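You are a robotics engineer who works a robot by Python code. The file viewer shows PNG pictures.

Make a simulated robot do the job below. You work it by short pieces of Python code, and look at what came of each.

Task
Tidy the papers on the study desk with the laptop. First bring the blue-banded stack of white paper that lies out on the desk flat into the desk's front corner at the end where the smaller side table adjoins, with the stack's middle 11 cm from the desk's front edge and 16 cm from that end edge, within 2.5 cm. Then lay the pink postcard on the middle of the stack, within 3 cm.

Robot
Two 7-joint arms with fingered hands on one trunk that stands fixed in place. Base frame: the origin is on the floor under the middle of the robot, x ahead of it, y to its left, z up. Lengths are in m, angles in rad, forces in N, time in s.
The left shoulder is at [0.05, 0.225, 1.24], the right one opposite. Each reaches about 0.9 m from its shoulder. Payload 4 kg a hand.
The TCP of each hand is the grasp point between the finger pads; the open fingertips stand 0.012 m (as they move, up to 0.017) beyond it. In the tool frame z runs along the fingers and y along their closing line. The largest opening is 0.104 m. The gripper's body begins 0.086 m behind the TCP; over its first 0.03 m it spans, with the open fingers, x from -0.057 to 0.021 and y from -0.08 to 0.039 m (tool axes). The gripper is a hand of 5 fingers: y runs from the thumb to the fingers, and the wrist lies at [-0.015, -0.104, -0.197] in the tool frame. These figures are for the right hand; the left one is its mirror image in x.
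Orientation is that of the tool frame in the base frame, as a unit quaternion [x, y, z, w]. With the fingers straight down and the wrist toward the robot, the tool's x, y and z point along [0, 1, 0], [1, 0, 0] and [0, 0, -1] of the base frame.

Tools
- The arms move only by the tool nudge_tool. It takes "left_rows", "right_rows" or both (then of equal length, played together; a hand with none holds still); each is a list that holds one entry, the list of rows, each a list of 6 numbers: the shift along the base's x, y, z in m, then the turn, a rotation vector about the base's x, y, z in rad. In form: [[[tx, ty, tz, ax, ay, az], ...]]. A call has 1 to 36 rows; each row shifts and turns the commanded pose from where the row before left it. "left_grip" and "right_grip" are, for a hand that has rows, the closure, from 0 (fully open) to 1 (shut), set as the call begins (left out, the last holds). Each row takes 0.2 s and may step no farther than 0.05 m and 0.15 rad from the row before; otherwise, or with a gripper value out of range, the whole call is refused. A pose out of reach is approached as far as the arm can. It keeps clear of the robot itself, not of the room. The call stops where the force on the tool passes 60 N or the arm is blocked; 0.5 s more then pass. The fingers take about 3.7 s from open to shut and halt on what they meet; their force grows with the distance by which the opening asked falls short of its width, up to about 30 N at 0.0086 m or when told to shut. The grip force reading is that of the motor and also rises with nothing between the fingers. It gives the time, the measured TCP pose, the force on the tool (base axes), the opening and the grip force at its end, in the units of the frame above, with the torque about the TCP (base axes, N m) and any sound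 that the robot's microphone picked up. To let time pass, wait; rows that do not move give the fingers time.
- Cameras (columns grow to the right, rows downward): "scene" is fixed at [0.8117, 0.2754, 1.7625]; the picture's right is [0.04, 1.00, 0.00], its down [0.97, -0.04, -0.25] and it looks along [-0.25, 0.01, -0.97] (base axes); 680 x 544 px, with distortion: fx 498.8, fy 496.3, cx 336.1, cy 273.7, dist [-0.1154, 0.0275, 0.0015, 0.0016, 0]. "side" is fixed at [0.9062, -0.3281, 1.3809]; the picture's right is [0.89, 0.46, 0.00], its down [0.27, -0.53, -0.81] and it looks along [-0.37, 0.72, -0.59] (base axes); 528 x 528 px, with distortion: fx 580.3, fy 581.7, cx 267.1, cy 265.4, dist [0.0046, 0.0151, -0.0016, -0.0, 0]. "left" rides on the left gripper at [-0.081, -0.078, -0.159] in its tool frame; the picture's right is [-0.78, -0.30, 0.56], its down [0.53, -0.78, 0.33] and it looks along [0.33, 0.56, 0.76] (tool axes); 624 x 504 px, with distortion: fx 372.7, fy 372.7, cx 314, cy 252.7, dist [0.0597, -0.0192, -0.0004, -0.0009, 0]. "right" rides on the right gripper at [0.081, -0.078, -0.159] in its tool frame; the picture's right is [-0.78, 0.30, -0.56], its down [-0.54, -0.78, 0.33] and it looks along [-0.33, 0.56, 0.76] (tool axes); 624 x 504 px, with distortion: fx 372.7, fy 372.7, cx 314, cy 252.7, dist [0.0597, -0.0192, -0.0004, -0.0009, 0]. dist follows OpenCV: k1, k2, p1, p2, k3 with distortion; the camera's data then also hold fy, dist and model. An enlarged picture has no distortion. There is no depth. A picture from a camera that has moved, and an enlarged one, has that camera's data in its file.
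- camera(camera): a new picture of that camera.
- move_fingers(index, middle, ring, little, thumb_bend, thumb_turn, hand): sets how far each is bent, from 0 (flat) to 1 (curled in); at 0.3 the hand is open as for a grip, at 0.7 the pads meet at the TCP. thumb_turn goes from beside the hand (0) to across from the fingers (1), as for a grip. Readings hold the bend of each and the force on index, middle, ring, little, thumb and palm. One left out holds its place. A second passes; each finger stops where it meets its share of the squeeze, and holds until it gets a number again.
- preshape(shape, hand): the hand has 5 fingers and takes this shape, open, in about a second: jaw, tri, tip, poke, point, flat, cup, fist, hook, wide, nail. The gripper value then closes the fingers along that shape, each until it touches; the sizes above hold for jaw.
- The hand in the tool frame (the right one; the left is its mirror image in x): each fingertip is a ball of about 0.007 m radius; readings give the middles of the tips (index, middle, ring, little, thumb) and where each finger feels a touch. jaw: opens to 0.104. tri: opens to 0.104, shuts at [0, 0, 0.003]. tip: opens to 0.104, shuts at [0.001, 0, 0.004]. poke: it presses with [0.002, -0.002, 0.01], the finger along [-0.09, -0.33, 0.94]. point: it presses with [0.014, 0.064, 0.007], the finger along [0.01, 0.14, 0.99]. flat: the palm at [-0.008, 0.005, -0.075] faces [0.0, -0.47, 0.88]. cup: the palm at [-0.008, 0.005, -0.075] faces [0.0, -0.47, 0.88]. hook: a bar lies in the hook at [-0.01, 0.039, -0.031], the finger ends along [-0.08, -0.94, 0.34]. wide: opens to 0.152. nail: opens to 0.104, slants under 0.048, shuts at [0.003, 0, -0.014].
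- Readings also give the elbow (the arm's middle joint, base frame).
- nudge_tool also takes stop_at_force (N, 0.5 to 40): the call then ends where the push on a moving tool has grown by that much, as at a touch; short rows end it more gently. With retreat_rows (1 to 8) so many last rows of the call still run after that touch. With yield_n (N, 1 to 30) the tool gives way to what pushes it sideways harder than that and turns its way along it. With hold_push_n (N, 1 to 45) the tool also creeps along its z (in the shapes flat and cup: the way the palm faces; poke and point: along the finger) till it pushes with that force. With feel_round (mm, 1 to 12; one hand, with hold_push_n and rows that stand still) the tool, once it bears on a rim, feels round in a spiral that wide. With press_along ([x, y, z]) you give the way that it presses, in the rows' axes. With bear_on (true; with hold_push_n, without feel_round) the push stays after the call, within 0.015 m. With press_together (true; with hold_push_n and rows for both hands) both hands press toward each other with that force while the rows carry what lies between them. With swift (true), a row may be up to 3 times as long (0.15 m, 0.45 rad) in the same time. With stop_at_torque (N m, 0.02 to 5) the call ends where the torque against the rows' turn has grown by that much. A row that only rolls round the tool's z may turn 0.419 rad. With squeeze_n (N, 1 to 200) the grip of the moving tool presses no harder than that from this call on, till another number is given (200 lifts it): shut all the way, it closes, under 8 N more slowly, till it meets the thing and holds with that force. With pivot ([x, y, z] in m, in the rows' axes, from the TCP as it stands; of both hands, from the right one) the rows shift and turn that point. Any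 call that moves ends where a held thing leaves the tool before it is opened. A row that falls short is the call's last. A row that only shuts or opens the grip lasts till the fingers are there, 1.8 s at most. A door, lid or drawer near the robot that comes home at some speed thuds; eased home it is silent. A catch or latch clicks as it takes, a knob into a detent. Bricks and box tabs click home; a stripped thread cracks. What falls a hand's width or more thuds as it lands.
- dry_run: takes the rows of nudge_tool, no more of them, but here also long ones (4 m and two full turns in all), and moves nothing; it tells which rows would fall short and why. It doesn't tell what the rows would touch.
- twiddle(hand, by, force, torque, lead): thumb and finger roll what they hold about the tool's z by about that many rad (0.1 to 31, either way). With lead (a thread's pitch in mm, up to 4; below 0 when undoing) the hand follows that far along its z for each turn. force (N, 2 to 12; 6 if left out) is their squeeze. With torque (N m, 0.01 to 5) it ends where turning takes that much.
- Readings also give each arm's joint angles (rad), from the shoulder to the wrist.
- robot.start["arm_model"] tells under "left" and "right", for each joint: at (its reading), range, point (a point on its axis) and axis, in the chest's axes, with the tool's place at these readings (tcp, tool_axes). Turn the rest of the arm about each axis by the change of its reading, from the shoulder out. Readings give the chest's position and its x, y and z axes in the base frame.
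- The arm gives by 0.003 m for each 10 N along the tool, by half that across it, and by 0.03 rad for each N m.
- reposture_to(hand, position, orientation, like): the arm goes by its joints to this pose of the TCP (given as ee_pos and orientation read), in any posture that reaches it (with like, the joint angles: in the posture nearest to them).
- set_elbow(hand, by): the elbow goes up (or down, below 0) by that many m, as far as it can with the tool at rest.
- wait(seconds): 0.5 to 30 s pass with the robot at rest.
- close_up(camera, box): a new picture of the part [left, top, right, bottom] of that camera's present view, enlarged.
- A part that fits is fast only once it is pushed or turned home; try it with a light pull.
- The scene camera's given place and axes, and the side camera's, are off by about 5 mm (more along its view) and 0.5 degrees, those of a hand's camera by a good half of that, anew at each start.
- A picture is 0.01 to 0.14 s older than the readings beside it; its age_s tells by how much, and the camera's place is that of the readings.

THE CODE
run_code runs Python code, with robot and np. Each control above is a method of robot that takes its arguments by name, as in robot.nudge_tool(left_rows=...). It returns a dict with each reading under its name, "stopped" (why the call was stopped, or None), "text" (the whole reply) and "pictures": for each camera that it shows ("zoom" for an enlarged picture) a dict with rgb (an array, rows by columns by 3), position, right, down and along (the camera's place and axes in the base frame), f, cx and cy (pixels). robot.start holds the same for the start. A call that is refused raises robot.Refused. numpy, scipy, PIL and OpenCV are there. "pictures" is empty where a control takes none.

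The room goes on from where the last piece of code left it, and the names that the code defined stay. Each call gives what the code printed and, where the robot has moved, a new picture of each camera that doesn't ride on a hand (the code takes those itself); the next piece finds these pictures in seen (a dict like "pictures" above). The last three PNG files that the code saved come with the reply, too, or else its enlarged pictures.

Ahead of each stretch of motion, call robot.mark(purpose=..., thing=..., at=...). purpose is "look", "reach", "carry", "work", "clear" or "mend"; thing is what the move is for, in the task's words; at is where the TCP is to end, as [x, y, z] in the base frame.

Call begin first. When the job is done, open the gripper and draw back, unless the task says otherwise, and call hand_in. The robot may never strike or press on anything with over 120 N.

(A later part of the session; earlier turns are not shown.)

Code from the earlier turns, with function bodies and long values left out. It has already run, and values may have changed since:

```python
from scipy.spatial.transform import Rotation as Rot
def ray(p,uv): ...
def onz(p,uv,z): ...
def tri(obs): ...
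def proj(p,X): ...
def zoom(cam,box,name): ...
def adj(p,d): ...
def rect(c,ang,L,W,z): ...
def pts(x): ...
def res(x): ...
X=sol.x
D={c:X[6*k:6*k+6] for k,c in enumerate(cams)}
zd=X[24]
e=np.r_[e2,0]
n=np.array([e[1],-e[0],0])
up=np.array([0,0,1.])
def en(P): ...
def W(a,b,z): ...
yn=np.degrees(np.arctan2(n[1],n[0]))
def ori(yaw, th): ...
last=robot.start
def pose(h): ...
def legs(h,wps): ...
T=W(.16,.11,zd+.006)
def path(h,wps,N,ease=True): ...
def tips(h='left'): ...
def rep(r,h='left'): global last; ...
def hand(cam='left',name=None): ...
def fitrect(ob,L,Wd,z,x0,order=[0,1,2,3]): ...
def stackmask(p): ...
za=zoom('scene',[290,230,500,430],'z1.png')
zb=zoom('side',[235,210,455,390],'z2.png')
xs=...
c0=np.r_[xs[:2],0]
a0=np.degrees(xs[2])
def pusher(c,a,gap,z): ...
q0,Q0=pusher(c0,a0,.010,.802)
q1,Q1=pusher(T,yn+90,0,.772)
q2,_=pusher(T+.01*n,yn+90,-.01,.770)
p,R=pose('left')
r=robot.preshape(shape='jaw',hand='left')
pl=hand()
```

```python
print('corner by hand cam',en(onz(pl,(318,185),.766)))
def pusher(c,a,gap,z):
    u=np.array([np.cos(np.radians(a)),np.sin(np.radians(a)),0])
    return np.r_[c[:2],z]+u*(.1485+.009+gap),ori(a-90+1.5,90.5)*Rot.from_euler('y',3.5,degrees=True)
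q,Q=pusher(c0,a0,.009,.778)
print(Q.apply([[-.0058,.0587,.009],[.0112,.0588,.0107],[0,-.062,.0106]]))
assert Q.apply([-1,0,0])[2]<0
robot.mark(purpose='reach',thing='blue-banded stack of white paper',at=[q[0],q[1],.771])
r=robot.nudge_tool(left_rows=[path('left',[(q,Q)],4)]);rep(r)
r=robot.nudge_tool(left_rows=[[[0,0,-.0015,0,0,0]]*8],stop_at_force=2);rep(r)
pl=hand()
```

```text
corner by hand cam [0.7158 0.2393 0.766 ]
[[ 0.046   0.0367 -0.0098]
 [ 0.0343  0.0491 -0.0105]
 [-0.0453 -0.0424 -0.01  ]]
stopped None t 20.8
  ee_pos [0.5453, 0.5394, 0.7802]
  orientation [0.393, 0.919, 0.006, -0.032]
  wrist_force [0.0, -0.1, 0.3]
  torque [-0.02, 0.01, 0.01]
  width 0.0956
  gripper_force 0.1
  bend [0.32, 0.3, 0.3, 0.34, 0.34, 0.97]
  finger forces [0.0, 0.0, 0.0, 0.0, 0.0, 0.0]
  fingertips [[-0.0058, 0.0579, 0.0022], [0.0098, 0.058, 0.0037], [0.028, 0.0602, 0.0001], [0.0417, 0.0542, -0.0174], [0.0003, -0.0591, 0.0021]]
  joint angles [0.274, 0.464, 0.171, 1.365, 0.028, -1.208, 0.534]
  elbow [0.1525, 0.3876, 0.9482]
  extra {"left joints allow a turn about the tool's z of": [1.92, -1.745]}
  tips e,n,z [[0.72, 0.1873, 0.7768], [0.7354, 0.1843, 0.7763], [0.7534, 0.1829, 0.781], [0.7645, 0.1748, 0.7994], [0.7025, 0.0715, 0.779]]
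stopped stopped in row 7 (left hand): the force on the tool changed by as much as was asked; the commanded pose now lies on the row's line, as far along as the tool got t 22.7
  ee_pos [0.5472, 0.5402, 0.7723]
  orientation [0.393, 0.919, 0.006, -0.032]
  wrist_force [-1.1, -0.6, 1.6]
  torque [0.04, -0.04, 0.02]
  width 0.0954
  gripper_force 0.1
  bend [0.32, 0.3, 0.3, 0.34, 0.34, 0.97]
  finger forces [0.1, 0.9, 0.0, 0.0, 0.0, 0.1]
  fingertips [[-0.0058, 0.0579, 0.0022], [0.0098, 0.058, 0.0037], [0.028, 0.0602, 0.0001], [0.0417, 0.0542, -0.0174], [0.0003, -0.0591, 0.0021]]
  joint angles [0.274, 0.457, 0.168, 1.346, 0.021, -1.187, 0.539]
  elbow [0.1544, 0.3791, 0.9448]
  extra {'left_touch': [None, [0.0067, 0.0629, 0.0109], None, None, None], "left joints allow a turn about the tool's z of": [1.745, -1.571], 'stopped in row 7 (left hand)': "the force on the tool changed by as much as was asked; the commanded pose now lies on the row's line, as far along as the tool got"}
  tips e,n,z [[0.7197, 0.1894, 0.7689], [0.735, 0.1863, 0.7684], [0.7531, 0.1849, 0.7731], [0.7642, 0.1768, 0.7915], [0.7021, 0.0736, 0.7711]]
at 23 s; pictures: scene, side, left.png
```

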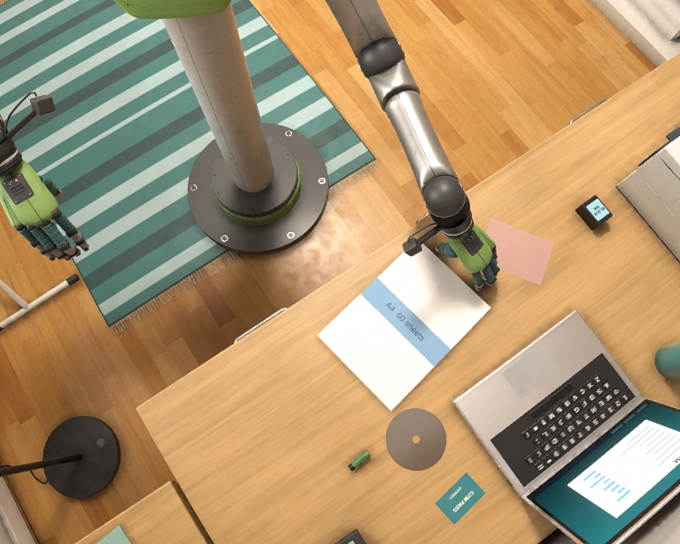

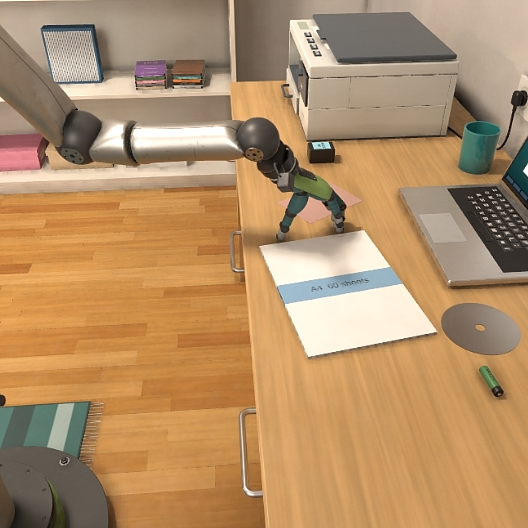

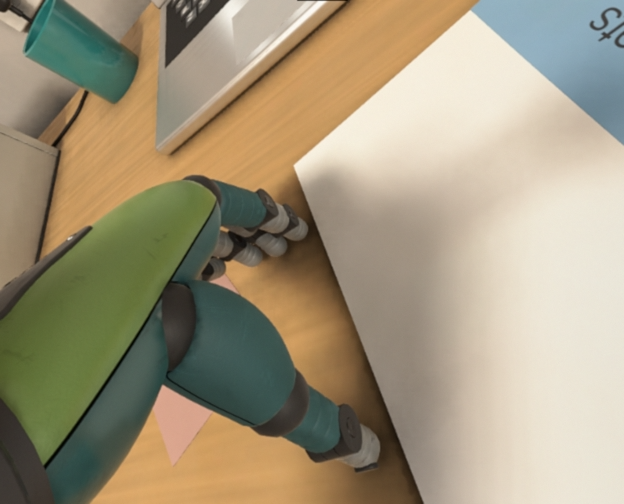

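```python
def pusher(c,a,gap,z):
    u=np.array([np.cos(np.radians(a)),np.sin(np.radians(a)),0])
    return np.r_[c[:2],z]+u*(.1485+.009+gap),ori(a-90+1.5,89.7)*Rot.from_euler('y',3.5,degrees=True)
print(en(c0))
z=pose('left')[0][2]
robot.mark(purpose='work',thing='blue-banded stack of white paper',at=pusher(T,yn+90,0,z)[0].tolist())
wp=[pusher(c0,a0,0,z),pusher(W(.44,.156,0),yn+90+2,0,z)]
r=robot.nudge_tool(left_rows=[path('left',wp,12)],hold_push_n=2.5,press_along=[0,0,-1]);rep(r)
pl=hand()
za=zoom('scene',[240,255,450,455],'z1.png')
```

```text
[0.5505 0.1596 0.    ]
stopped None t 25.6
  ee_pos [0.6243, 0.4517, 0.7722]
  orientation [0.454, 0.89, 0.018, -0.024]
  wrist_force [-0.6, 0.8, 3.0]
  torque [0.08, -0.16, 0.1]
  width 0.0962
  gripper_force 0.1
  bend [0.37, 0.3, 0.3, 0.33, 0.34, 0.97]
  finger forces [4.3, 0.0, 0.0, 0.0, 0.1, 0.0]
  fingertips [[-0.006, 0.0488, 0.0056], [0.0098, 0.058, 0.0037], [0.028, 0.0602, 0.0001], [0.0418, 0.0545, -0.0181], [0.0003, -0.0591, 0.0021]]
  joint angles [0.445, 0.34, 0.017, 1.211, -0.073, -1.131, 0.538]
  elbow [0.2107, 0.3429, 0.9492]
  extra {'left_touch': [[-0.0102, 0.0515, 0.0086], None, None, None, None], "left joints allow a turn about the tool's z of": [1.571, -1.396]}
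  tips e,n,z [[0.5952, 0.1989, 0.7668], [0.6115, 0.207, 0.7697], [0.6295, 0.208, 0.7744], [0.6418, 0.2013, 0.7933], [0.5941, 0.0908, 0.7695]]
at 26 s; pictures: scene, side, left.png, z1.png
```

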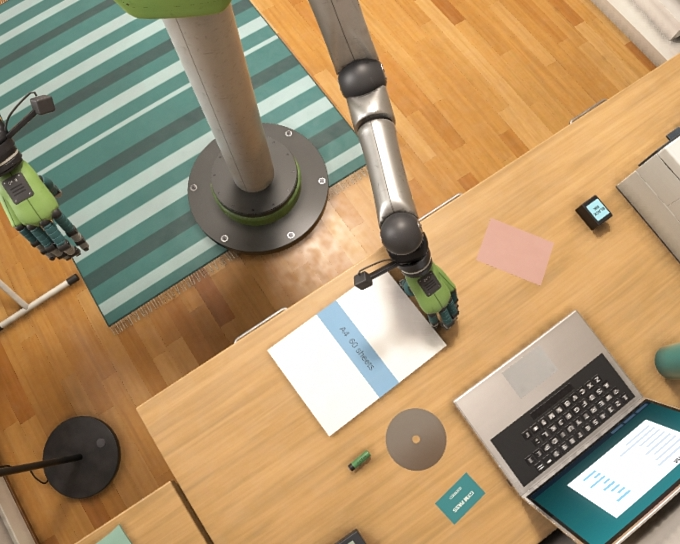

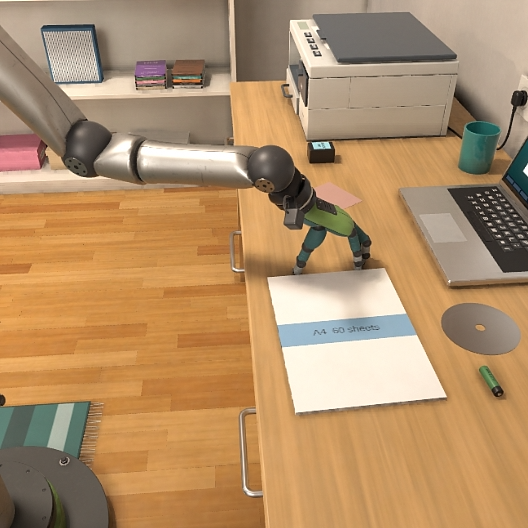

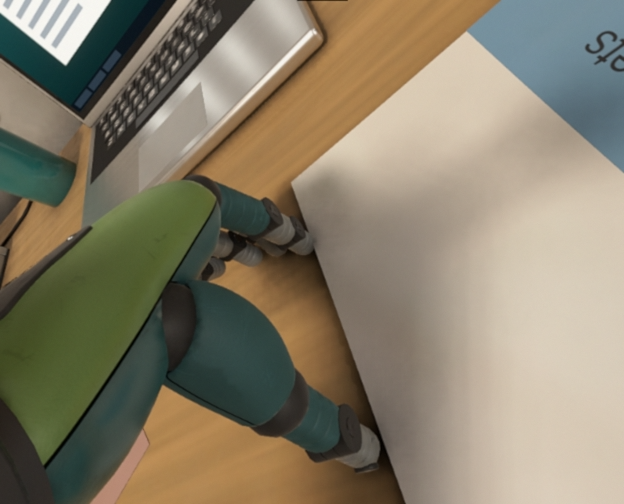

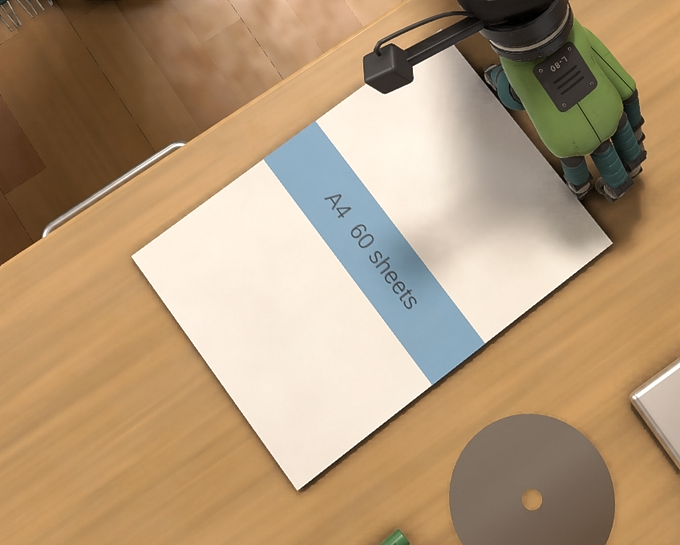

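```python
xs=fitrect([('scene',za,1,(612,242.5)),('scene',za,2,(298.5,490)),('scene',za,3,(131,257))],X[28],X[29],zd+.006,xs)
print(en(np.r_[xs[:2],0]),np.degrees(xs[2])-yn-90)
print('corner by hand cam',en(onz(pl,(292,181),.766)),en(rect(xs[:2],xs[2],X[28],X[29],0)))
z=pose('left')[0][2]
wp=[pusher(W(.35,.145,0),yn+90-2.5,0,z),pusher(W(.26,.127,0),yn+90-4,0,z)]
r=robot.nudge_tool(left_rows=[path('left',wp,15)],hold_push_n=2.5,press_along=[0,0,-1]);rep(r)
pl=hand()
za=zoom('scene',[150,285,360,485],'z1.png')
```

```text
resid [ 0.3 -0.4 -0.3  0.6 -0.  -0.3]
[0.4389 0.1489 0.    ] 2.907283933210465
corner by hand cam [0.5913 0.2516 0.766 ] [[0.5813 0.0367 0.    ]
 [0.592  0.246  0.    ]
 [0.2964 0.2611 0.    ]
 [0.2858 0.0517 0.    ]]
stopped None t 31.2
  ee_pos [0.7112, 0.2937, 0.7715]
  orientation [0.504, 0.863, 0.021, -0.024]
  wrist_force [1.3, 3.2, 3.1]
  torque [0.05, -0.14, 0.04]
  width 0.0955
  gripper_force 0.1
  bend [0.37, 0.3, 0.3, 0.32, 0.34, 0.98]
  finger forces [3.6, 0.0, 0.1, 0.1, 0.5, 0.0]
  fingertips [[-0.0051, 0.049, 0.0051], [0.0098, 0.058, 0.0037], [0.028, 0.0602, 0.0001], [0.0427, 0.0566, -0.0183], [-0.0003, -0.0599, 0.0017]]
  joint angles [0.688, 0.101, -0.148, 0.908, -0.262, -1.073, 0.658]
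  elbow [0.2851, 0.2581, 0.9842]
  extra {'left_touch': [[-0.0097, 0.0522, 0.009], None, None, None, [-0.007, -0.0596, 0.0039]], "left joints allow a turn about the tool's z of": [1.222, -0.698]}
  tips e,n,z [[0.4105, 0.1881, 0.7667], [0.4249, 0.1978, 0.7691], [0.4427, 0.2008, 0.7739], [0.4564, 0.1976, 0.7931], [0.4203, 0.0795, 0.7691]]
at 31 s; pictures: scene, side, left.png, z1.png
```

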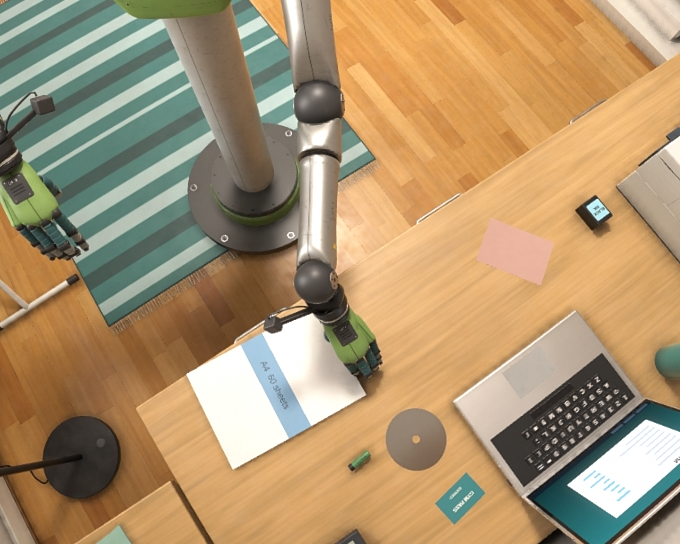

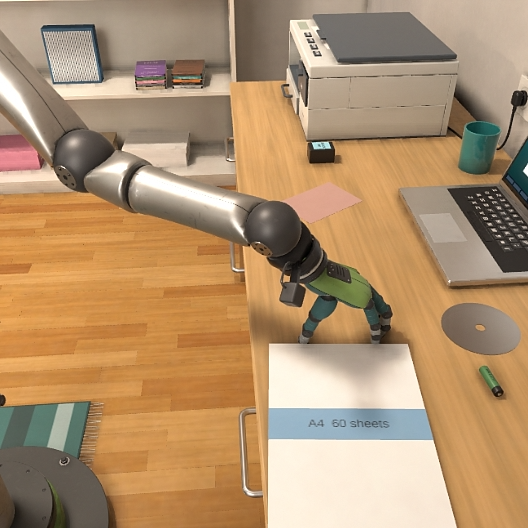

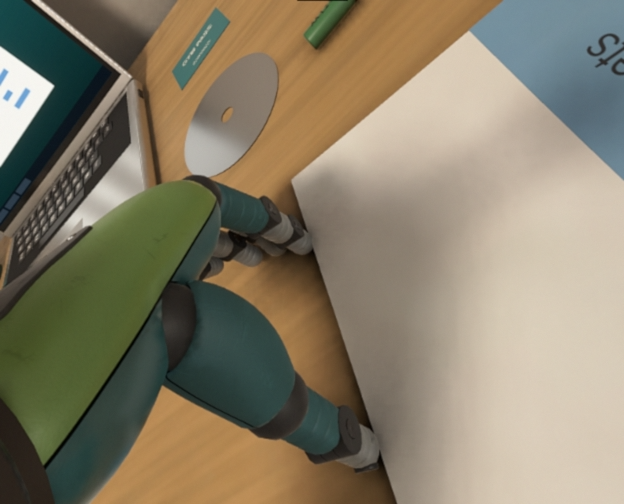

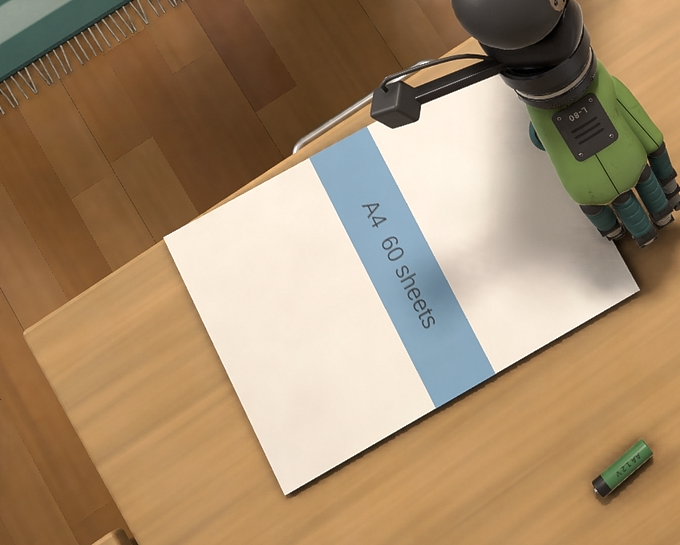

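```python
xs=fitrect([('scene',za,1,(639.5,290)),('scene',za,2,(285,495)),('scene',za,3,(163.5,237))],X[28],X[29],zd+.006,xs)
c1=np.r_[xs[:2],0];da=yn+90-np.degrees(xs[2]);print(en(c1),-da,'desk corner',en(onz(adj(za,D['scene']),(23,332),zd-.002)))
print('corner by hand cam',en(onz(pl,(292,178),.766)),en(rect(xs[:2],xs[2],X[28],X[29],0)))
p,R=pose('left');Rz=Rot.from_euler('z',da,degrees=True)
q=W(.162,.110,0)+Rz.apply(p-c1)
t=robot.dry_run(left_rows=[legs('left',[(q,Rz*R)])])['text'];print(q,t)
if t.startswith('every row'):
    r=robot.nudge_tool(left_rows=[path('left',[(q,Rz*R)],11)],hold_push_n=2.5,press_along=[0,0,-1]);rep(r)
    pl=hand();pr=hand('right')
    za=zoom('scene',[115,305,325,505],'z1.png')
```

```text
resid [ 0.2 -0.   0.   0.1 -0.2 -0.2]
[0.2625 0.1181 0.    ] -5.013218904122496 desk corner [0.0005 0.0009 0.7573]
corner by hand cam [0.401  0.2395 0.766 ] [[0.419  0.0266 0.    ]
 [0.4007 0.2354 0.    ]
 [0.1059 0.2096 0.    ]
 [0.1243 0.0007 0.    ]]
[0.7456 0.1981 0.7715] every row is in reach
left fingertips at the last pose, as now bent (base frame): [[0.789, 0.221, 0.765], [0.786, 0.24, 0.767], [0.778, 0.254, 0.772], [0.767, 0.263, 0.791], [0.695, 0.164, 0.768]]
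stopped None t 36.1
  ee_pos [0.7446, 0.1974, 0.7712]
  orientation [0.469, 0.883, 0.016, -0.029]
  wrist_force [-1.3, 1.5, 3.7]
  torque [-0.01, 0.0, -0.06]
  width 0.0907
  gripper_force 0.0
  bend [0.37, 0.3, 0.3, 0.32, 0.38, 0.97]
  finger forces [2.0, 0.1, 0.0, 0.0, 2.3, 0.0]
  fingertips [[-0.0049, 0.0508, 0.0049], [0.0098, 0.058, 0.0037], [0.028, 0.0602, 0.0001], [0.0427, 0.0566, -0.0183], [-0.0015, -0.0563, 0.0023]]
  joint angles [0.918, -0.079, -0.213, 0.483, -0.442, -1.014, 0.953]
  elbow [0.3369, 0.1928, 1.0453]
  extra {'left_touch': [[-0.009, 0.0539, 0.011], None, None, None, [-0.008, -0.0559, 0.0055]], "left joints allow a turn about the tool's z of": [1.222, -0.175]}
  tips e,n,z [[0.3154, 0.1673, 0.766], [0.3303, 0.174, 0.7682], [0.3482, 0.1756, 0.773], [0.3616, 0.1716, 0.7923], [0.3151, 0.0602, 0.7687]]
at 36 s; pictures: scene, side, left.png, right.png, z1.png
```

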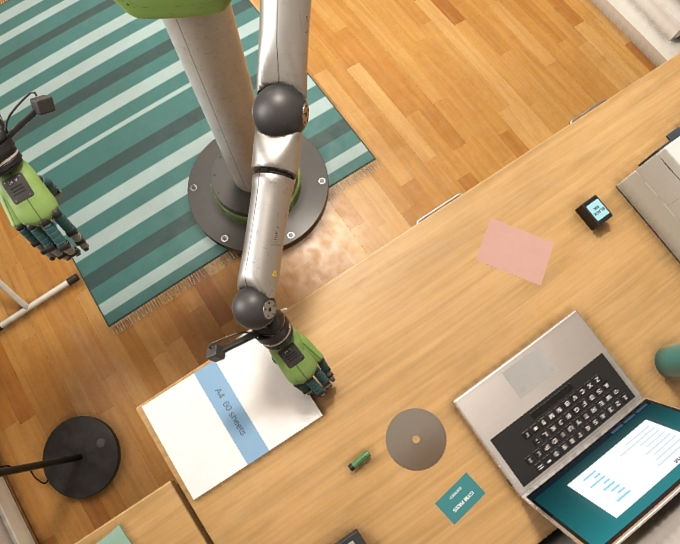

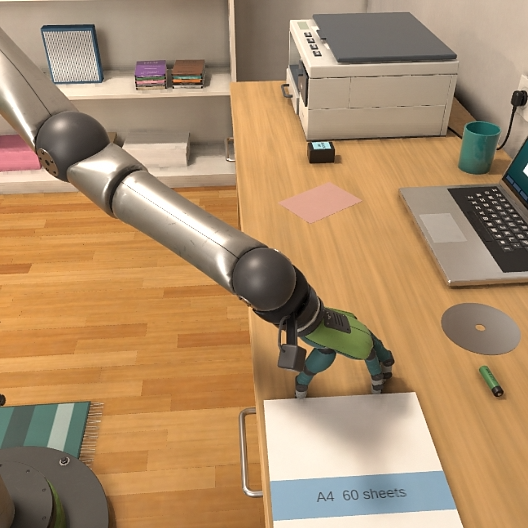

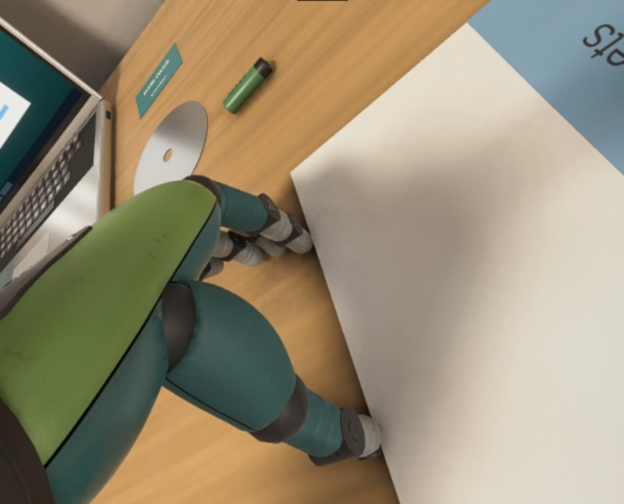

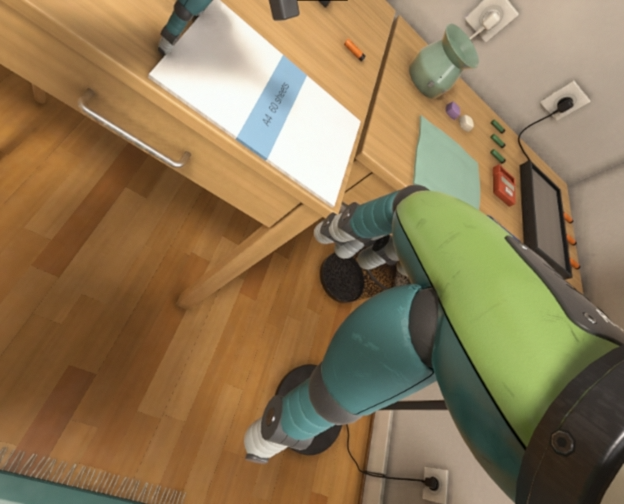

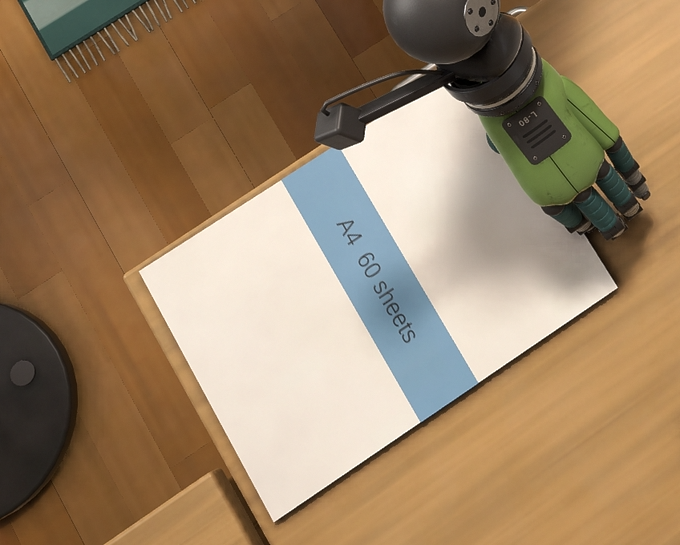

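```python
xs=fitrect([('scene',za,1,(618,286.5)),('scene',za,2,(274,521.5)),('scene',za,3,(138.5,270.5))],X[28],X[29],zd+.006,xs)
cS=np.r_[xs[:2],0];print(en(cS),np.degrees(xs[2])-yn-90)
assert np.linalg.norm(en(cS)[:2]-[.16,.11])<.01
q=W(.837,.075,.80)
robot.mark(purpose='reach',thing='pink postcard',at=[q[0],q[1],.76])
p,R=pose('left')
r=robot.nudge_tool(left_rows=[path('left',[(p+.015*e+.015*up,R),(W(.55,.09,.825),ori(yn,90)),(q,ori(yn,90))],16)]);rep(r)
r=robot.move_fingers(index=.14,middle=.10,ring=.06,little=.1,thumb_bend=.05,hand='left');rep(r)
pl=hand()
```

```text
resid [-0.6  0.2  0.3 -0.1  0.3  0. ]
[0.1612 0.1127 0.    ] -0.6778133485915987
stopped None t 40.1
  ee_pos [0.4348, 0.6146, 0.798]
  orientation [0.48, 0.877, -0.001, 0.003]
  wrist_force [0.3, -0.2, -0.2]
  torque [-0.02, 0.0, 0.02]
  width 0.1035
  gripper_force 0.1
  bend [0.3, 0.3, 0.3, 0.32, 0.3, 0.97]
  finger forces [0.0, 0.0, 0.0, 0.1, 0.0, 0.1]
  fingertips [[-0.0067, 0.0581, 0.0036], [0.0098, 0.058, 0.0037], [0.028, 0.0602, 0.0001], [0.0427, 0.0566, -0.0183], [-0.0008, -0.0598, 0.0013]]
  joint angles [-0.175, 0.738, 0.374, 1.559, 0.555, -1.023, 0.337]
  elbow [0.0238, 0.4647, 0.9877]
  extra {"left joints allow a turn about the tool's z of": [2.094, -2.793]}
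  tips e,n,z [[0.8301, 0.1341, 0.7945], [0.8466, 0.1339, 0.7943], [0.8649, 0.1359, 0.7978], [0.8797, 0.1322, 0.8161], [0.8351, 0.0162, 0.7966]]
stopped None t 41.4
  ee_pos [0.4347, 0.6145, 0.798]
  orientation [0.48, 0.877, -0.001, 0.003]
  wrist_force [0.2, 0.1, -0.1]
  torque [0.0, -0.01, -0.01]
  width 0.1368
  gripper_force 0.0
  bend [0.15, 0.1, 0.07, 0.12, 0.13, 0.97]
  finger forces [0.1, 0.1, 0.0, 0.0, 0.0, 0.1]
  fingertips [[-0.0073, 0.0781, -0.0075], [0.0109, 0.0924, -0.0068], [0.0317, 0.0914, -0.017], [0.0491, 0.069, -0.0283], [0.0009, -0.0729, -0.004]]
  joint angles [-0.175, 0.738, 0.372, 1.559, 0.553, -1.025, 0.339]
  elbow [0.0238, 0.4647, 0.9877]
  extra {'left_mean force': [0.08, -0.12, -0.25], 'right_mean force': [-0.15, -0.05, 0.16]}
  tips e,n,z [[0.8297, 0.154, 0.8056], [0.8481, 0.1681, 0.8048], [0.8689, 0.1669, 0.8149], [0.8862, 0.1444, 0.8261], [0.8366, 0.0029, 0.8019]]
at 41 s; pictures: scene, side, left.png
```

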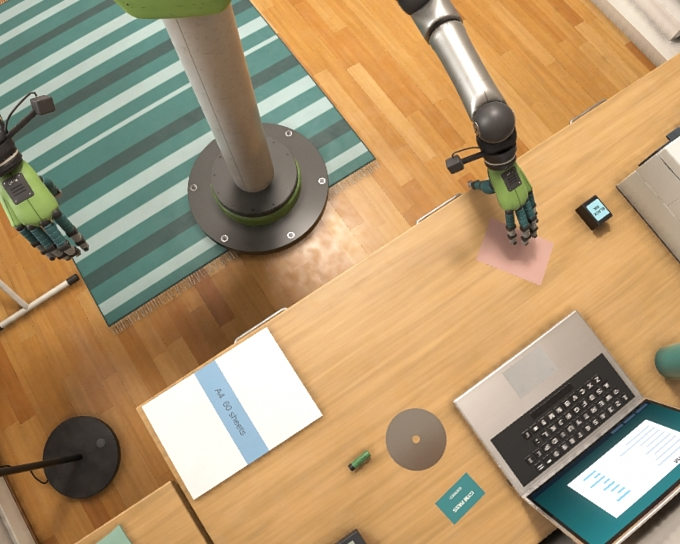

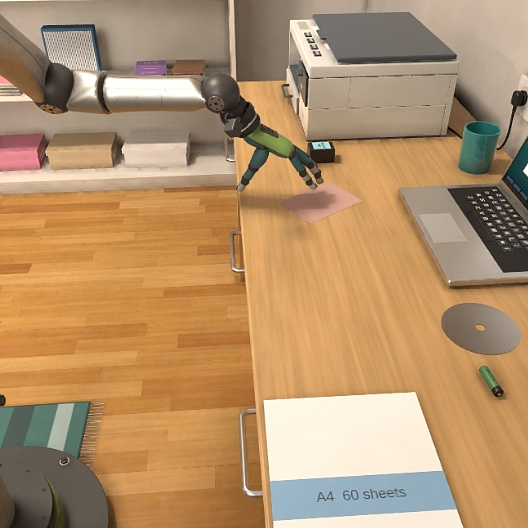

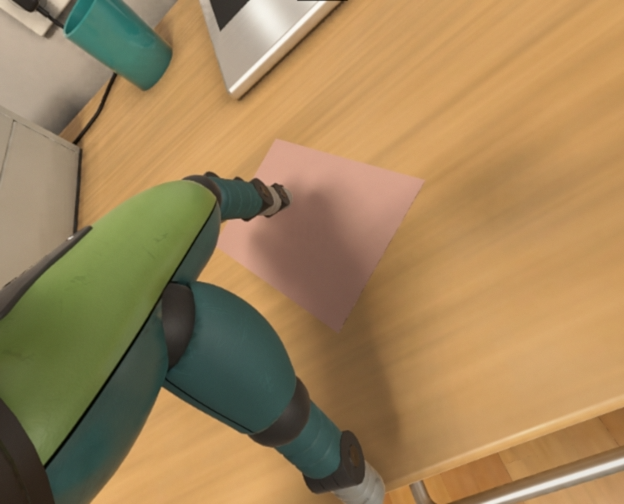

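```python
print([en(onz(pl,uv,.7605)) for uv in[(338,331),(276,139),(423,181)]])
Rc=ori(yn,94)*Rot.from_euler('y',5,degrees=True)
ft=np.array(last['left_fingertips']);print(Rc.apply(ft))
tm=ft[:2].mean(0)
q=W(.8395,.172,.761+.0066+.005)-Rc.apply(tm)
robot.mark(purpose='reach',thing='pink postcard',at=(q-.006*up).tolist())
r=robot.nudge_tool(left_rows=[path('left',[(q,Rc)],5)]);rep(r)
r=robot.nudge_tool(left_rows=[[[0,0,-.0015,0,0,0]]*8],stop_at_force=1.5);rep(r)
p,R=pose('left')
robot.mark(purpose='work',thing='pink postcard',at=(p-.128*n).tolist())
rows=[[0.]*6]*2+[[*map(float,-n*d),0,0,0] for d in(.003,.006,.008,.008,.005)]
r=robot.nudge_tool(left_rows=[rows],hold_push_n=3,press_along=[0,0,-1]);rep(r)
pl=hand()
zb=zoom('side',[215,130,385,260],'z2.png')
```

```text
[array([0.8442, 0.082 , 0.7605]), array([0.8376, 0.2651, 0.7605]), array([0.7561, 0.1398, 0.7605])]
[[ 0.0706  0.035   0.0014]
 [ 0.0731  0.058   0.0013]
 [ 0.0624  0.0747  0.0133]
 [ 0.0355  0.0771  0.0276]
 [-0.0616 -0.0381  0.0091]]
stopped None t 42.9
  ee_pos [0.4422, 0.6215, 0.772]
  orientation [0.486, 0.872, -0.008, -0.056]
  wrist_force [0.1, -0.6, -0.3]
  torque [-0.01, -0.02, -0.02]
  width 0.1384
  gripper_force 0.1
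  bend [0.14, 0.1, 0.07, 0.09, 0.11, 0.97]
  finger forces [0.1, 0.0, 0.0, 0.0, 0.0, 0.0]
  fingertips [[-0.0088, 0.0785, -0.0077], [0.0109, 0.0924, -0.0068], [0.0317, 0.0914, -0.017], [0.0501, 0.0709, -0.0301], [0.0013, -0.0738, -0.0053]]
  joint angles [-0.068, 0.757, 0.253, 1.438, 0.492, -1.052, 0.316]
  elbow [0.0519, 0.4684, 0.9873]
  extra {"left joints allow a turn about the tool's z of": [1.745, -2.269]}
  tips e,n,z [[0.8285, 0.1646, 0.7735], [0.8482, 0.1786, 0.7734], [0.868, 0.1785, 0.7855], [0.8852, 0.1592, 0.8016], [0.8394, 0.0126, 0.7824]]
stopped stopped in row 8 (left hand): the force on the tool changed by as much as was asked; the commanded pose now lies on the row's line, as far along as the tool got t 44.9
  ee_pos [0.442, 0.6218, 0.7644]
  orientation [0.485, 0.873, -0.006, -0.055]
  wrist_force [0.4, 0.2, 1.6]
  torque [0.1, -0.11, 0.08]
  width 0.1404
  gripper_force 0.8
  bend [0.14, 0.1, 0.07, 0.09, 0.1, 0.97]
  finger forces [0.2, 1.4, 0.0, 0.0, 0.1, 0.0]
  fingertips [[-0.0091, 0.0797, -0.0089], [0.0102, 0.0925, -0.0074], [0.0317, 0.0914, -0.017], [0.0501, 0.0709, -0.0301], [0.0004, -0.0753, -0.0051]]
  joint angles [-0.065, 0.747, 0.248, 1.422, 0.48, -1.031, 0.316]
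  elbow [0.051, 0.4656, 0.9876]
  extra {'left_touch': [[-0.0099, 0.0807, -0.0027], [0.0101, 0.0929, -0.0015], None, None, None], "left joints allow a turn about the tool's z of": [1.571, -2.269], 'stopped in row 8 (left hand)': "the force on the tool changed by as much as was asked; the commanded pose now lies on the row's line, as far along as the tool got"}
  tips e,n,z [[0.8287, 0.1659, 0.7673], [0.848, 0.1787, 0.7668], [0.8685, 0.1784, 0.7783], [0.8857, 0.1589, 0.7943], [0.8387, 0.0111, 0.7743]]
stopped None t 46.8
  ee_pos [0.4155, 0.6063, 0.7625]
  orientation [0.486, 0.872, -0.005, -0.054]
  wrist_force [0.9, -0.1, 2.9]
  torque [0.13, -0.24, -0.08]
  width 0.1423
  gripper_force 1.5
  bend [0.12, 0.11, 0.07, 0.09, 0.09, 0.97]
  finger forces [0.3, 2.7, 0.0, 0.0, 0.0, 0.1]
  fingertips [[-0.0093, 0.0824, -0.0101], [0.0115, 0.0909, -0.0085], [0.0317, 0.0914, -0.017], [0.0501, 0.0709, -0.0301], [0.0004, -0.0753, -0.0051]]
  joint angles [-0.176, 0.724, 0.298, 1.534, 0.464, -1.038, 0.353]
  elbow [0.025, 0.4593, 0.9808]
  extra {'left_touch': [[-0.0095, 0.0829, -0.0039], [0.0105, 0.0923, -0.0033], None, None, None], "left joints allow a turn about the tool's z of": [1.92, -2.618]}
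  tips e,n,z [[0.8291, 0.138, 0.7667], [0.8499, 0.1466, 0.7664], [0.8693, 0.1478, 0.7766], [0.8865, 0.1283, 0.7926], [0.8399, -0.0196, 0.7722]]
at 47 s; pictures: scene, side, left.png, z2.png
```

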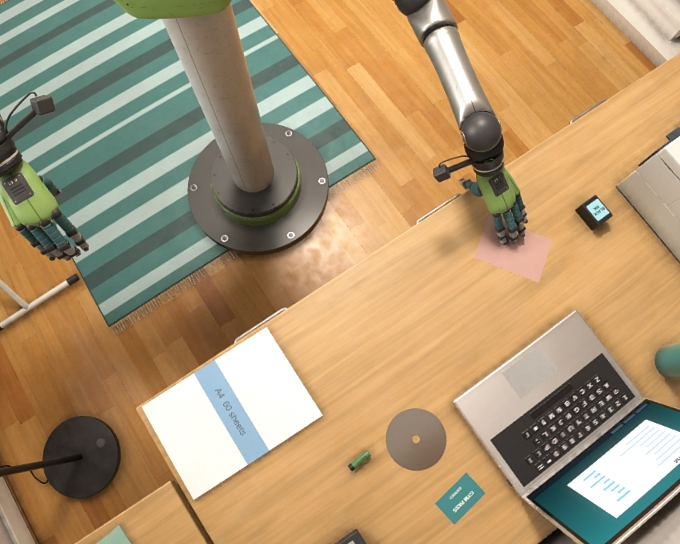

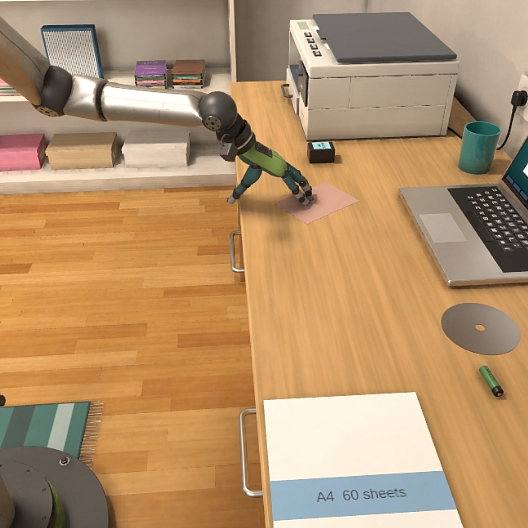

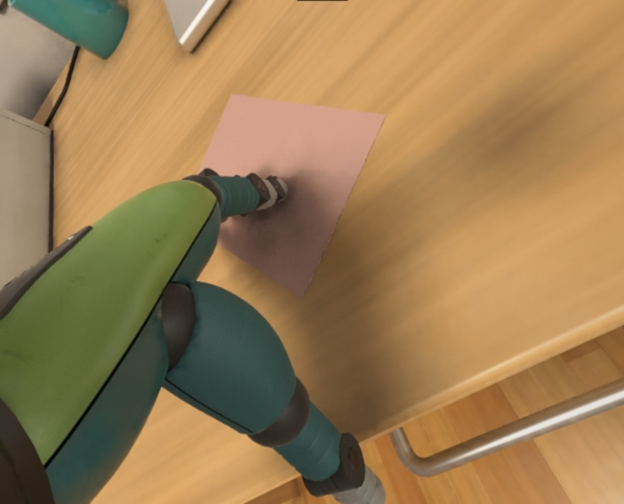

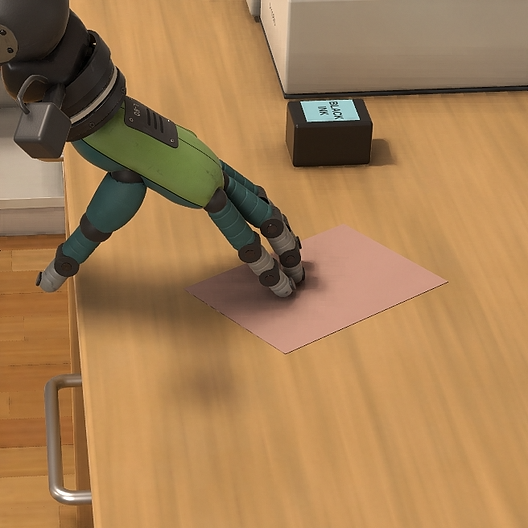

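```python
CO=[3,0,1,2]
xc=fitrect([('side',zb,0,(184,290)),('side',zb,1,(343,225)),('side',zb,2,(448,282)),('side',zb,3,(285,353))],X[33],X[34],zd+.0005,X[30:33],CO)
print(en(np.r_[xc[:2],0]),np.degrees(xc[2]),en(rect(xc[:2],xc[2],X[33],X[34],0)[CO]))
print([en(onz(pl,uv,.7615)) for uv in[(303,297),(231,94),(385,114)]])
```

```text
resid [-0.5 -0.7  0.4 -0.6 -0.2 -0.1  0.4  1.2]
[0.8386 0.1629 0.    ] 65.7992979755265 [[0.8411 0.0727 0.    ]
 [0.9227 0.1953 0.    ]
 [0.8361 0.253  0.    ]
 [0.7544 0.1305 0.    ]]
[array([0.8436, 0.0741, 0.7615]), array([0.8388, 0.2589, 0.7615]), array([0.7551, 0.134 , 0.7615])]
at 47 s; pictures: none, as the robot has not moved
```

```python
Rc=ori(yn,96)*Rot.from_euler('y',9,degrees=True)
ft=np.array([[-0.0088, 0.0785, -0.0077], [0.0109, 0.0924, -0.0068],[0.0004, -0.0753, -0.0051]]);print(Rc.apply(ft))
tm=ft[:2].mean(0)
q=W(.839,.269,.761+.0066+.004)-Rc.apply(tm)
robot.mark(purpose='mend',thing='pink postcard',at=(q-.005*up).tolist())
p,R=pose('left')
r=robot.nudge_tool(left_rows=[path('left',[(p+.016*up+.002*n,R),(q+.012*up-.02*n,Rc),(q,Rc)],9)]);rep(r)
r=robot.nudge_tool(left_rows=[[[0,0,-.0015,0,0,0]]*8],stop_at_force=2);rep(r)
pl=hand()
zb=zoom('side',[290,150,390,230],'z2.png')
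```

```text
[[ 0.0719  0.0335 -0.002 ]
 [ 0.0734  0.0576 -0.0013]
 [-0.0628 -0.0399  0.0129]]
stopped None t 49.1
  ee_pos [0.5254, 0.6749, 0.7714]
  orientation [0.486, 0.869, -0.014, -0.095]
  wrist_force [-0.7, -0.2, 0.8]
  torque [0.0, -0.01, 0.01]
  width 0.1405
  gripper_force 0.1
  bend [0.15, 0.1, 0.07, 0.09, 0.09, 0.97]
  finger forces [0.0, 0.0, 0.0, 0.0, 0.0, 0.0]
  fingertips [[-0.009, 0.08, -0.0093], [0.0107, 0.0925, -0.0068], [0.0317, 0.0914, -0.017], [0.0501, 0.0709, -0.0301], [0.0004, -0.0753, -0.0051]]
  joint angles [0.428, 0.757, 0.017, 0.916, 0.452, -0.997, 0.126]
  elbow [0.1748, 0.467, 1.0162]
  extra {"left joints allow a turn about the tool's z of": [0.698, -1.222]}
  tips e,n,z [[0.8289, 0.2651, 0.7698], [0.8487, 0.2776, 0.7689], [0.8679, 0.2781, 0.7822], [0.8841, 0.2596, 0.8003], [0.8389, 0.1106, 0.7852]]
stopped stopped in row 6 (left hand): the force on the tool changed by as much as was asked; the commanded pose now lies on the row's line, as far along as the tool got t 50.8
  ee_pos [0.526, 0.6733, 0.7686]
  orientation [0.485, 0.869, -0.011, -0.093]
  wrist_force [0.5, -0.3, 1.8]
  torque [0.08, -0.16, -0.04]
  width 0.1381
  gripper_force 1.8
  bend [0.16, 0.11, 0.07, 0.09, 0.08, 0.97]
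  finger forces [2.7, 0.0, 0.0, 0.1, 0.1, 0.1]
  fingertips [[-0.0077, 0.0766, -0.0063], [0.0108, 0.0917, -0.0079], [0.0317, 0.0914, -0.017], [0.0501, 0.0709, -0.0301], [0.0007, -0.0751, -0.0061]]
  joint angles [0.426, 0.752, 0.017, 0.908, 0.447, -0.979, 0.127]
  elbow [0.1731, 0.4623, 1.0176]
  extra {'left_touch': [[-0.0094, 0.0775, -0.0019], None, None, None, None], "left joints allow a turn about the tool's z of": [0.698, -1.222], 'stopped in row 6 (left hand)': "the force on the tool changed by as much as was asked; the commanded pose now lies on the row's line, as far along as the tool got"}
  tips e,n,z [[0.829, 0.2611, 0.7652], [0.8471, 0.2766, 0.768], [0.8663, 0.2776, 0.7801], [0.8825, 0.259, 0.798], [0.8373, 0.1104, 0.7829]]
at 51 s; pictures: scene, side, left.png, z2.png
```

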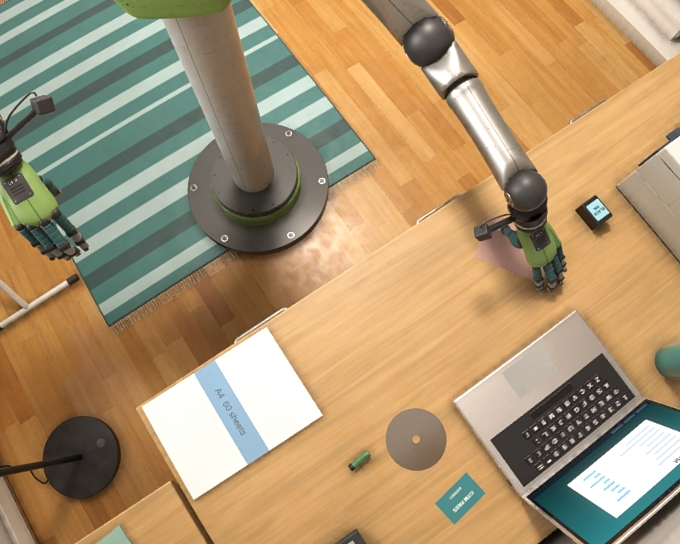

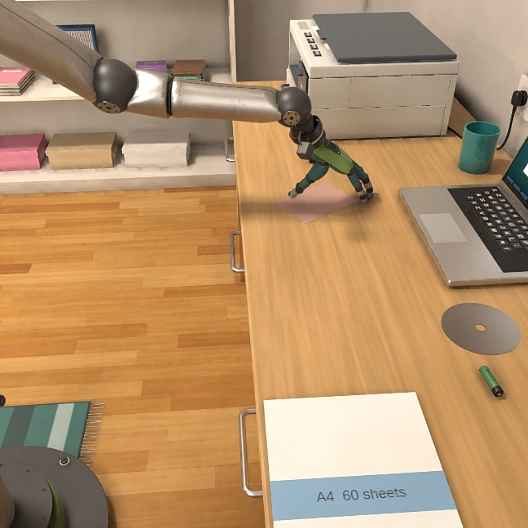

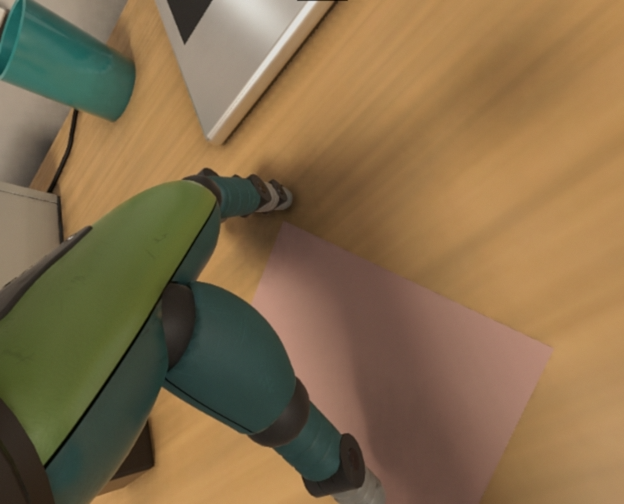

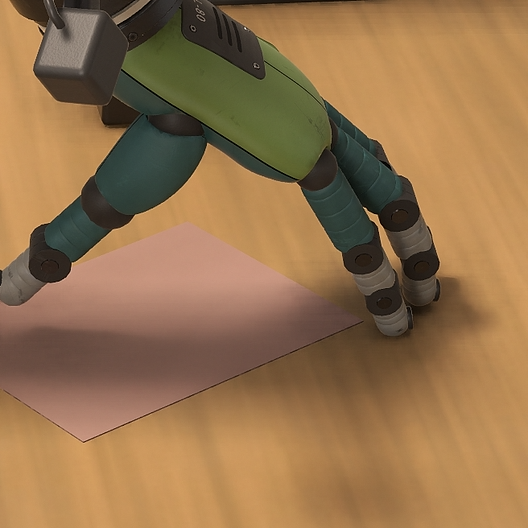

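```python
print('far corner',en(onz(pl,(283,222),.761)))
p,R=pose('left');ti=np.array(last['left_fingertips'][0]);pi=p+R.apply(ti)
R2=R*Rot.from_euler('y',-3,degrees=True);p2=pi-R2.apply(ti)
robot.mark(purpose='work',thing='pink postcard',at=(p-.137*n).tolist())
r=robot.nudge_tool(left_rows=[path('left',[(p2-.004*n,R2),(p2-.05*n,R2)],9)],hold_push_n=4,press_along=[0,0,-1]);rep(r)
pl=hand()
zb=zoom('side',[215,130,385,260],'z2.png')
```

```text
far corner [0.8388 0.2557 0.761 ]
stopped None t 53.0
  ee_pos [0.4827, 0.6467, 0.7652]
  orientation [0.483, 0.872, -0.023, -0.071]
  wrist_force [0.9, -0.4, 4.6]
  torque [0.22, -0.29, -0.02]
  width 0.1468
  gripper_force 1.6
  bend [0.08, 0.09, 0.07, 0.09, 0.08, 0.97]
  finger forces [0.0, 3.4, 0.0, 0.0, 0.0, 0.1]
  fingertips [[-0.0082, 0.0857, -0.0128], [0.0111, 0.0925, -0.0093], [0.0317, 0.0914, -0.017], [0.0501, 0.0709, -0.0301], [0.0007, -0.0751, -0.0061]]
  joint angles [0.175, 0.77, 0.131, 1.182, 0.501, -1.038, 0.227]
  elbow [0.1156, 0.4734, 0.9988]
  extra {'left_touch': [None, [0.0112, 0.0937, -0.0031], None, None, None], "left joints allow a turn about the tool's z of": [1.047, -1.745]}
  tips e,n,z [[0.8289, 0.2201, 0.7677], [0.8485, 0.2266, 0.7655], [0.8682, 0.2265, 0.7753], [0.8851, 0.2077, 0.7923], [0.8379, 0.0596, 0.7795]]
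at 53 s; pictures: scene, side, left.png, z2.png
```

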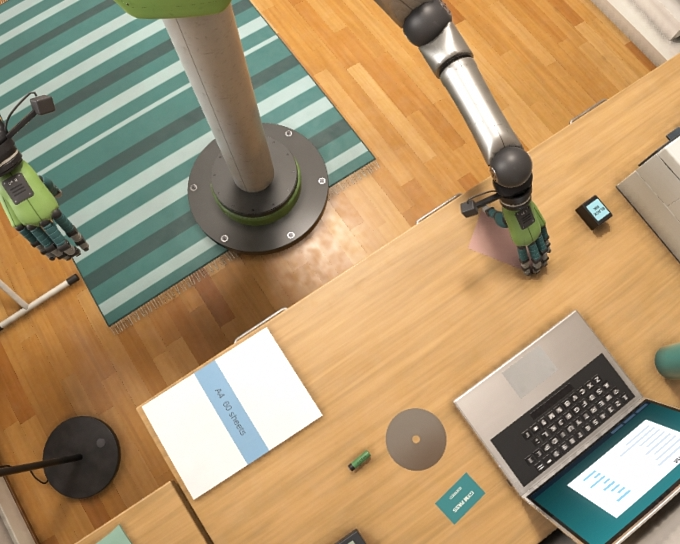

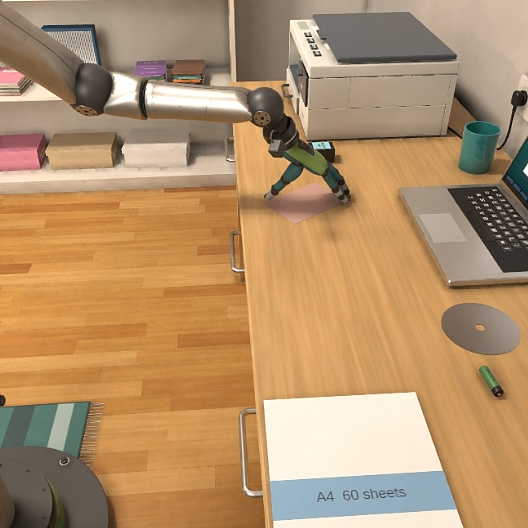

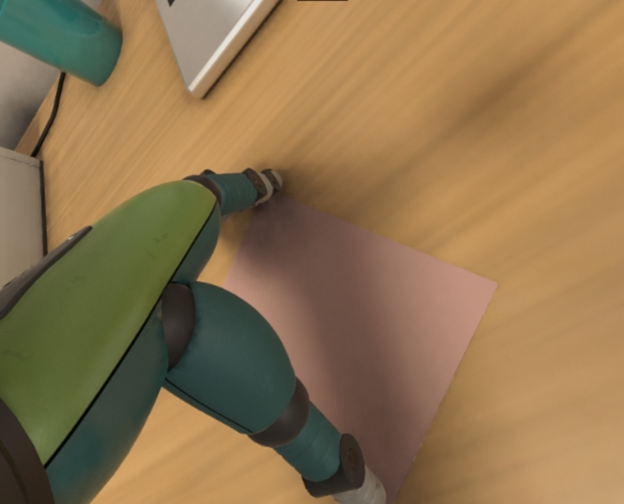

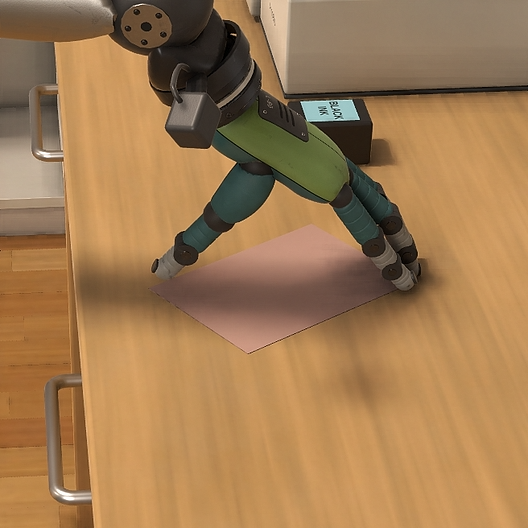

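```python
xc=fitrect([('side',zb,0,(150,290)),('side',zb,1,(309,224)),('side',zb,3,(247,353))],X[33],X[34],zd+.0005,xc,CO)
print(en(np.r_[xc[:2],0]),np.degrees(xc[2]),en(rect(xc[:2],xc[2],X[33],X[34],0)[CO]))
p,R=pose('left');ti=np.array(last['left_fingertips'][1]);pi=p+R.apply(ti)
R2=R*Rot.from_euler('y',3.5,degrees=True);p2=pi-R2.apply(ti)
r=robot.nudge_tool(left_rows=[path('left',[(p2-.004*n,R2),(p2-.07*n,R2)],12)],hold_push_n=4,press_along=[0,0,-1]);rep(r)
pl=hand()
zb=zoom('side',[195,130,365,260],'z2.png')
```

```text
resid [-1.9 -1.   0.7  0.   1.1  0.7]
[0.8411 0.139  0.    ] 65.88432216358072 [[0.8434 0.0489 0.    ]
 [0.9253 0.1713 0.    ]
 [0.8387 0.2292 0.    ]
 [0.7569 0.1067 0.    ]]
stopped None t 56.0
  ee_pos [0.4259, 0.6119, 0.7672]
  orientation [0.485, 0.869, -0.001, -0.097]
  wrist_force [0.6, 1.1, 6.3]
  torque [0.31, -0.44, 0.0]
  width 0.1412
  gripper_force 2.5
  bend [0.13, 0.11, 0.07, 0.09, 0.08, 0.97]
  finger forces [0.9, 4.5, 0.0, 0.0, 0.0, 0.0]
  fingertips [[-0.0081, 0.0796, -0.0094], [0.0123, 0.0907, -0.006], [0.0317, 0.0914, -0.017], [0.0501, 0.0709, -0.0301], [0.0013, -0.076, -0.0054]]
  joint angles [-0.108, 0.757, 0.225, 1.503, 0.412, -1.107, 0.372]
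  elbow [0.043, 0.4683, 0.986]
  extra {'left_touch': [[-0.0102, 0.0813, -0.0033], [0.0096, 0.0922, -0.001], None, None, None], "left joints allow a turn about the tool's z of": [1.92, -2.269]}
  tips e,n,z [[0.8292, 0.147, 0.7674], [0.8499, 0.158, 0.7665], [0.8672, 0.1601, 0.7804], [0.8831, 0.1412, 0.7983], [0.8392, -0.0081, 0.78]]
at 56 s; pictures: scene, side, left.png, z2.png
```

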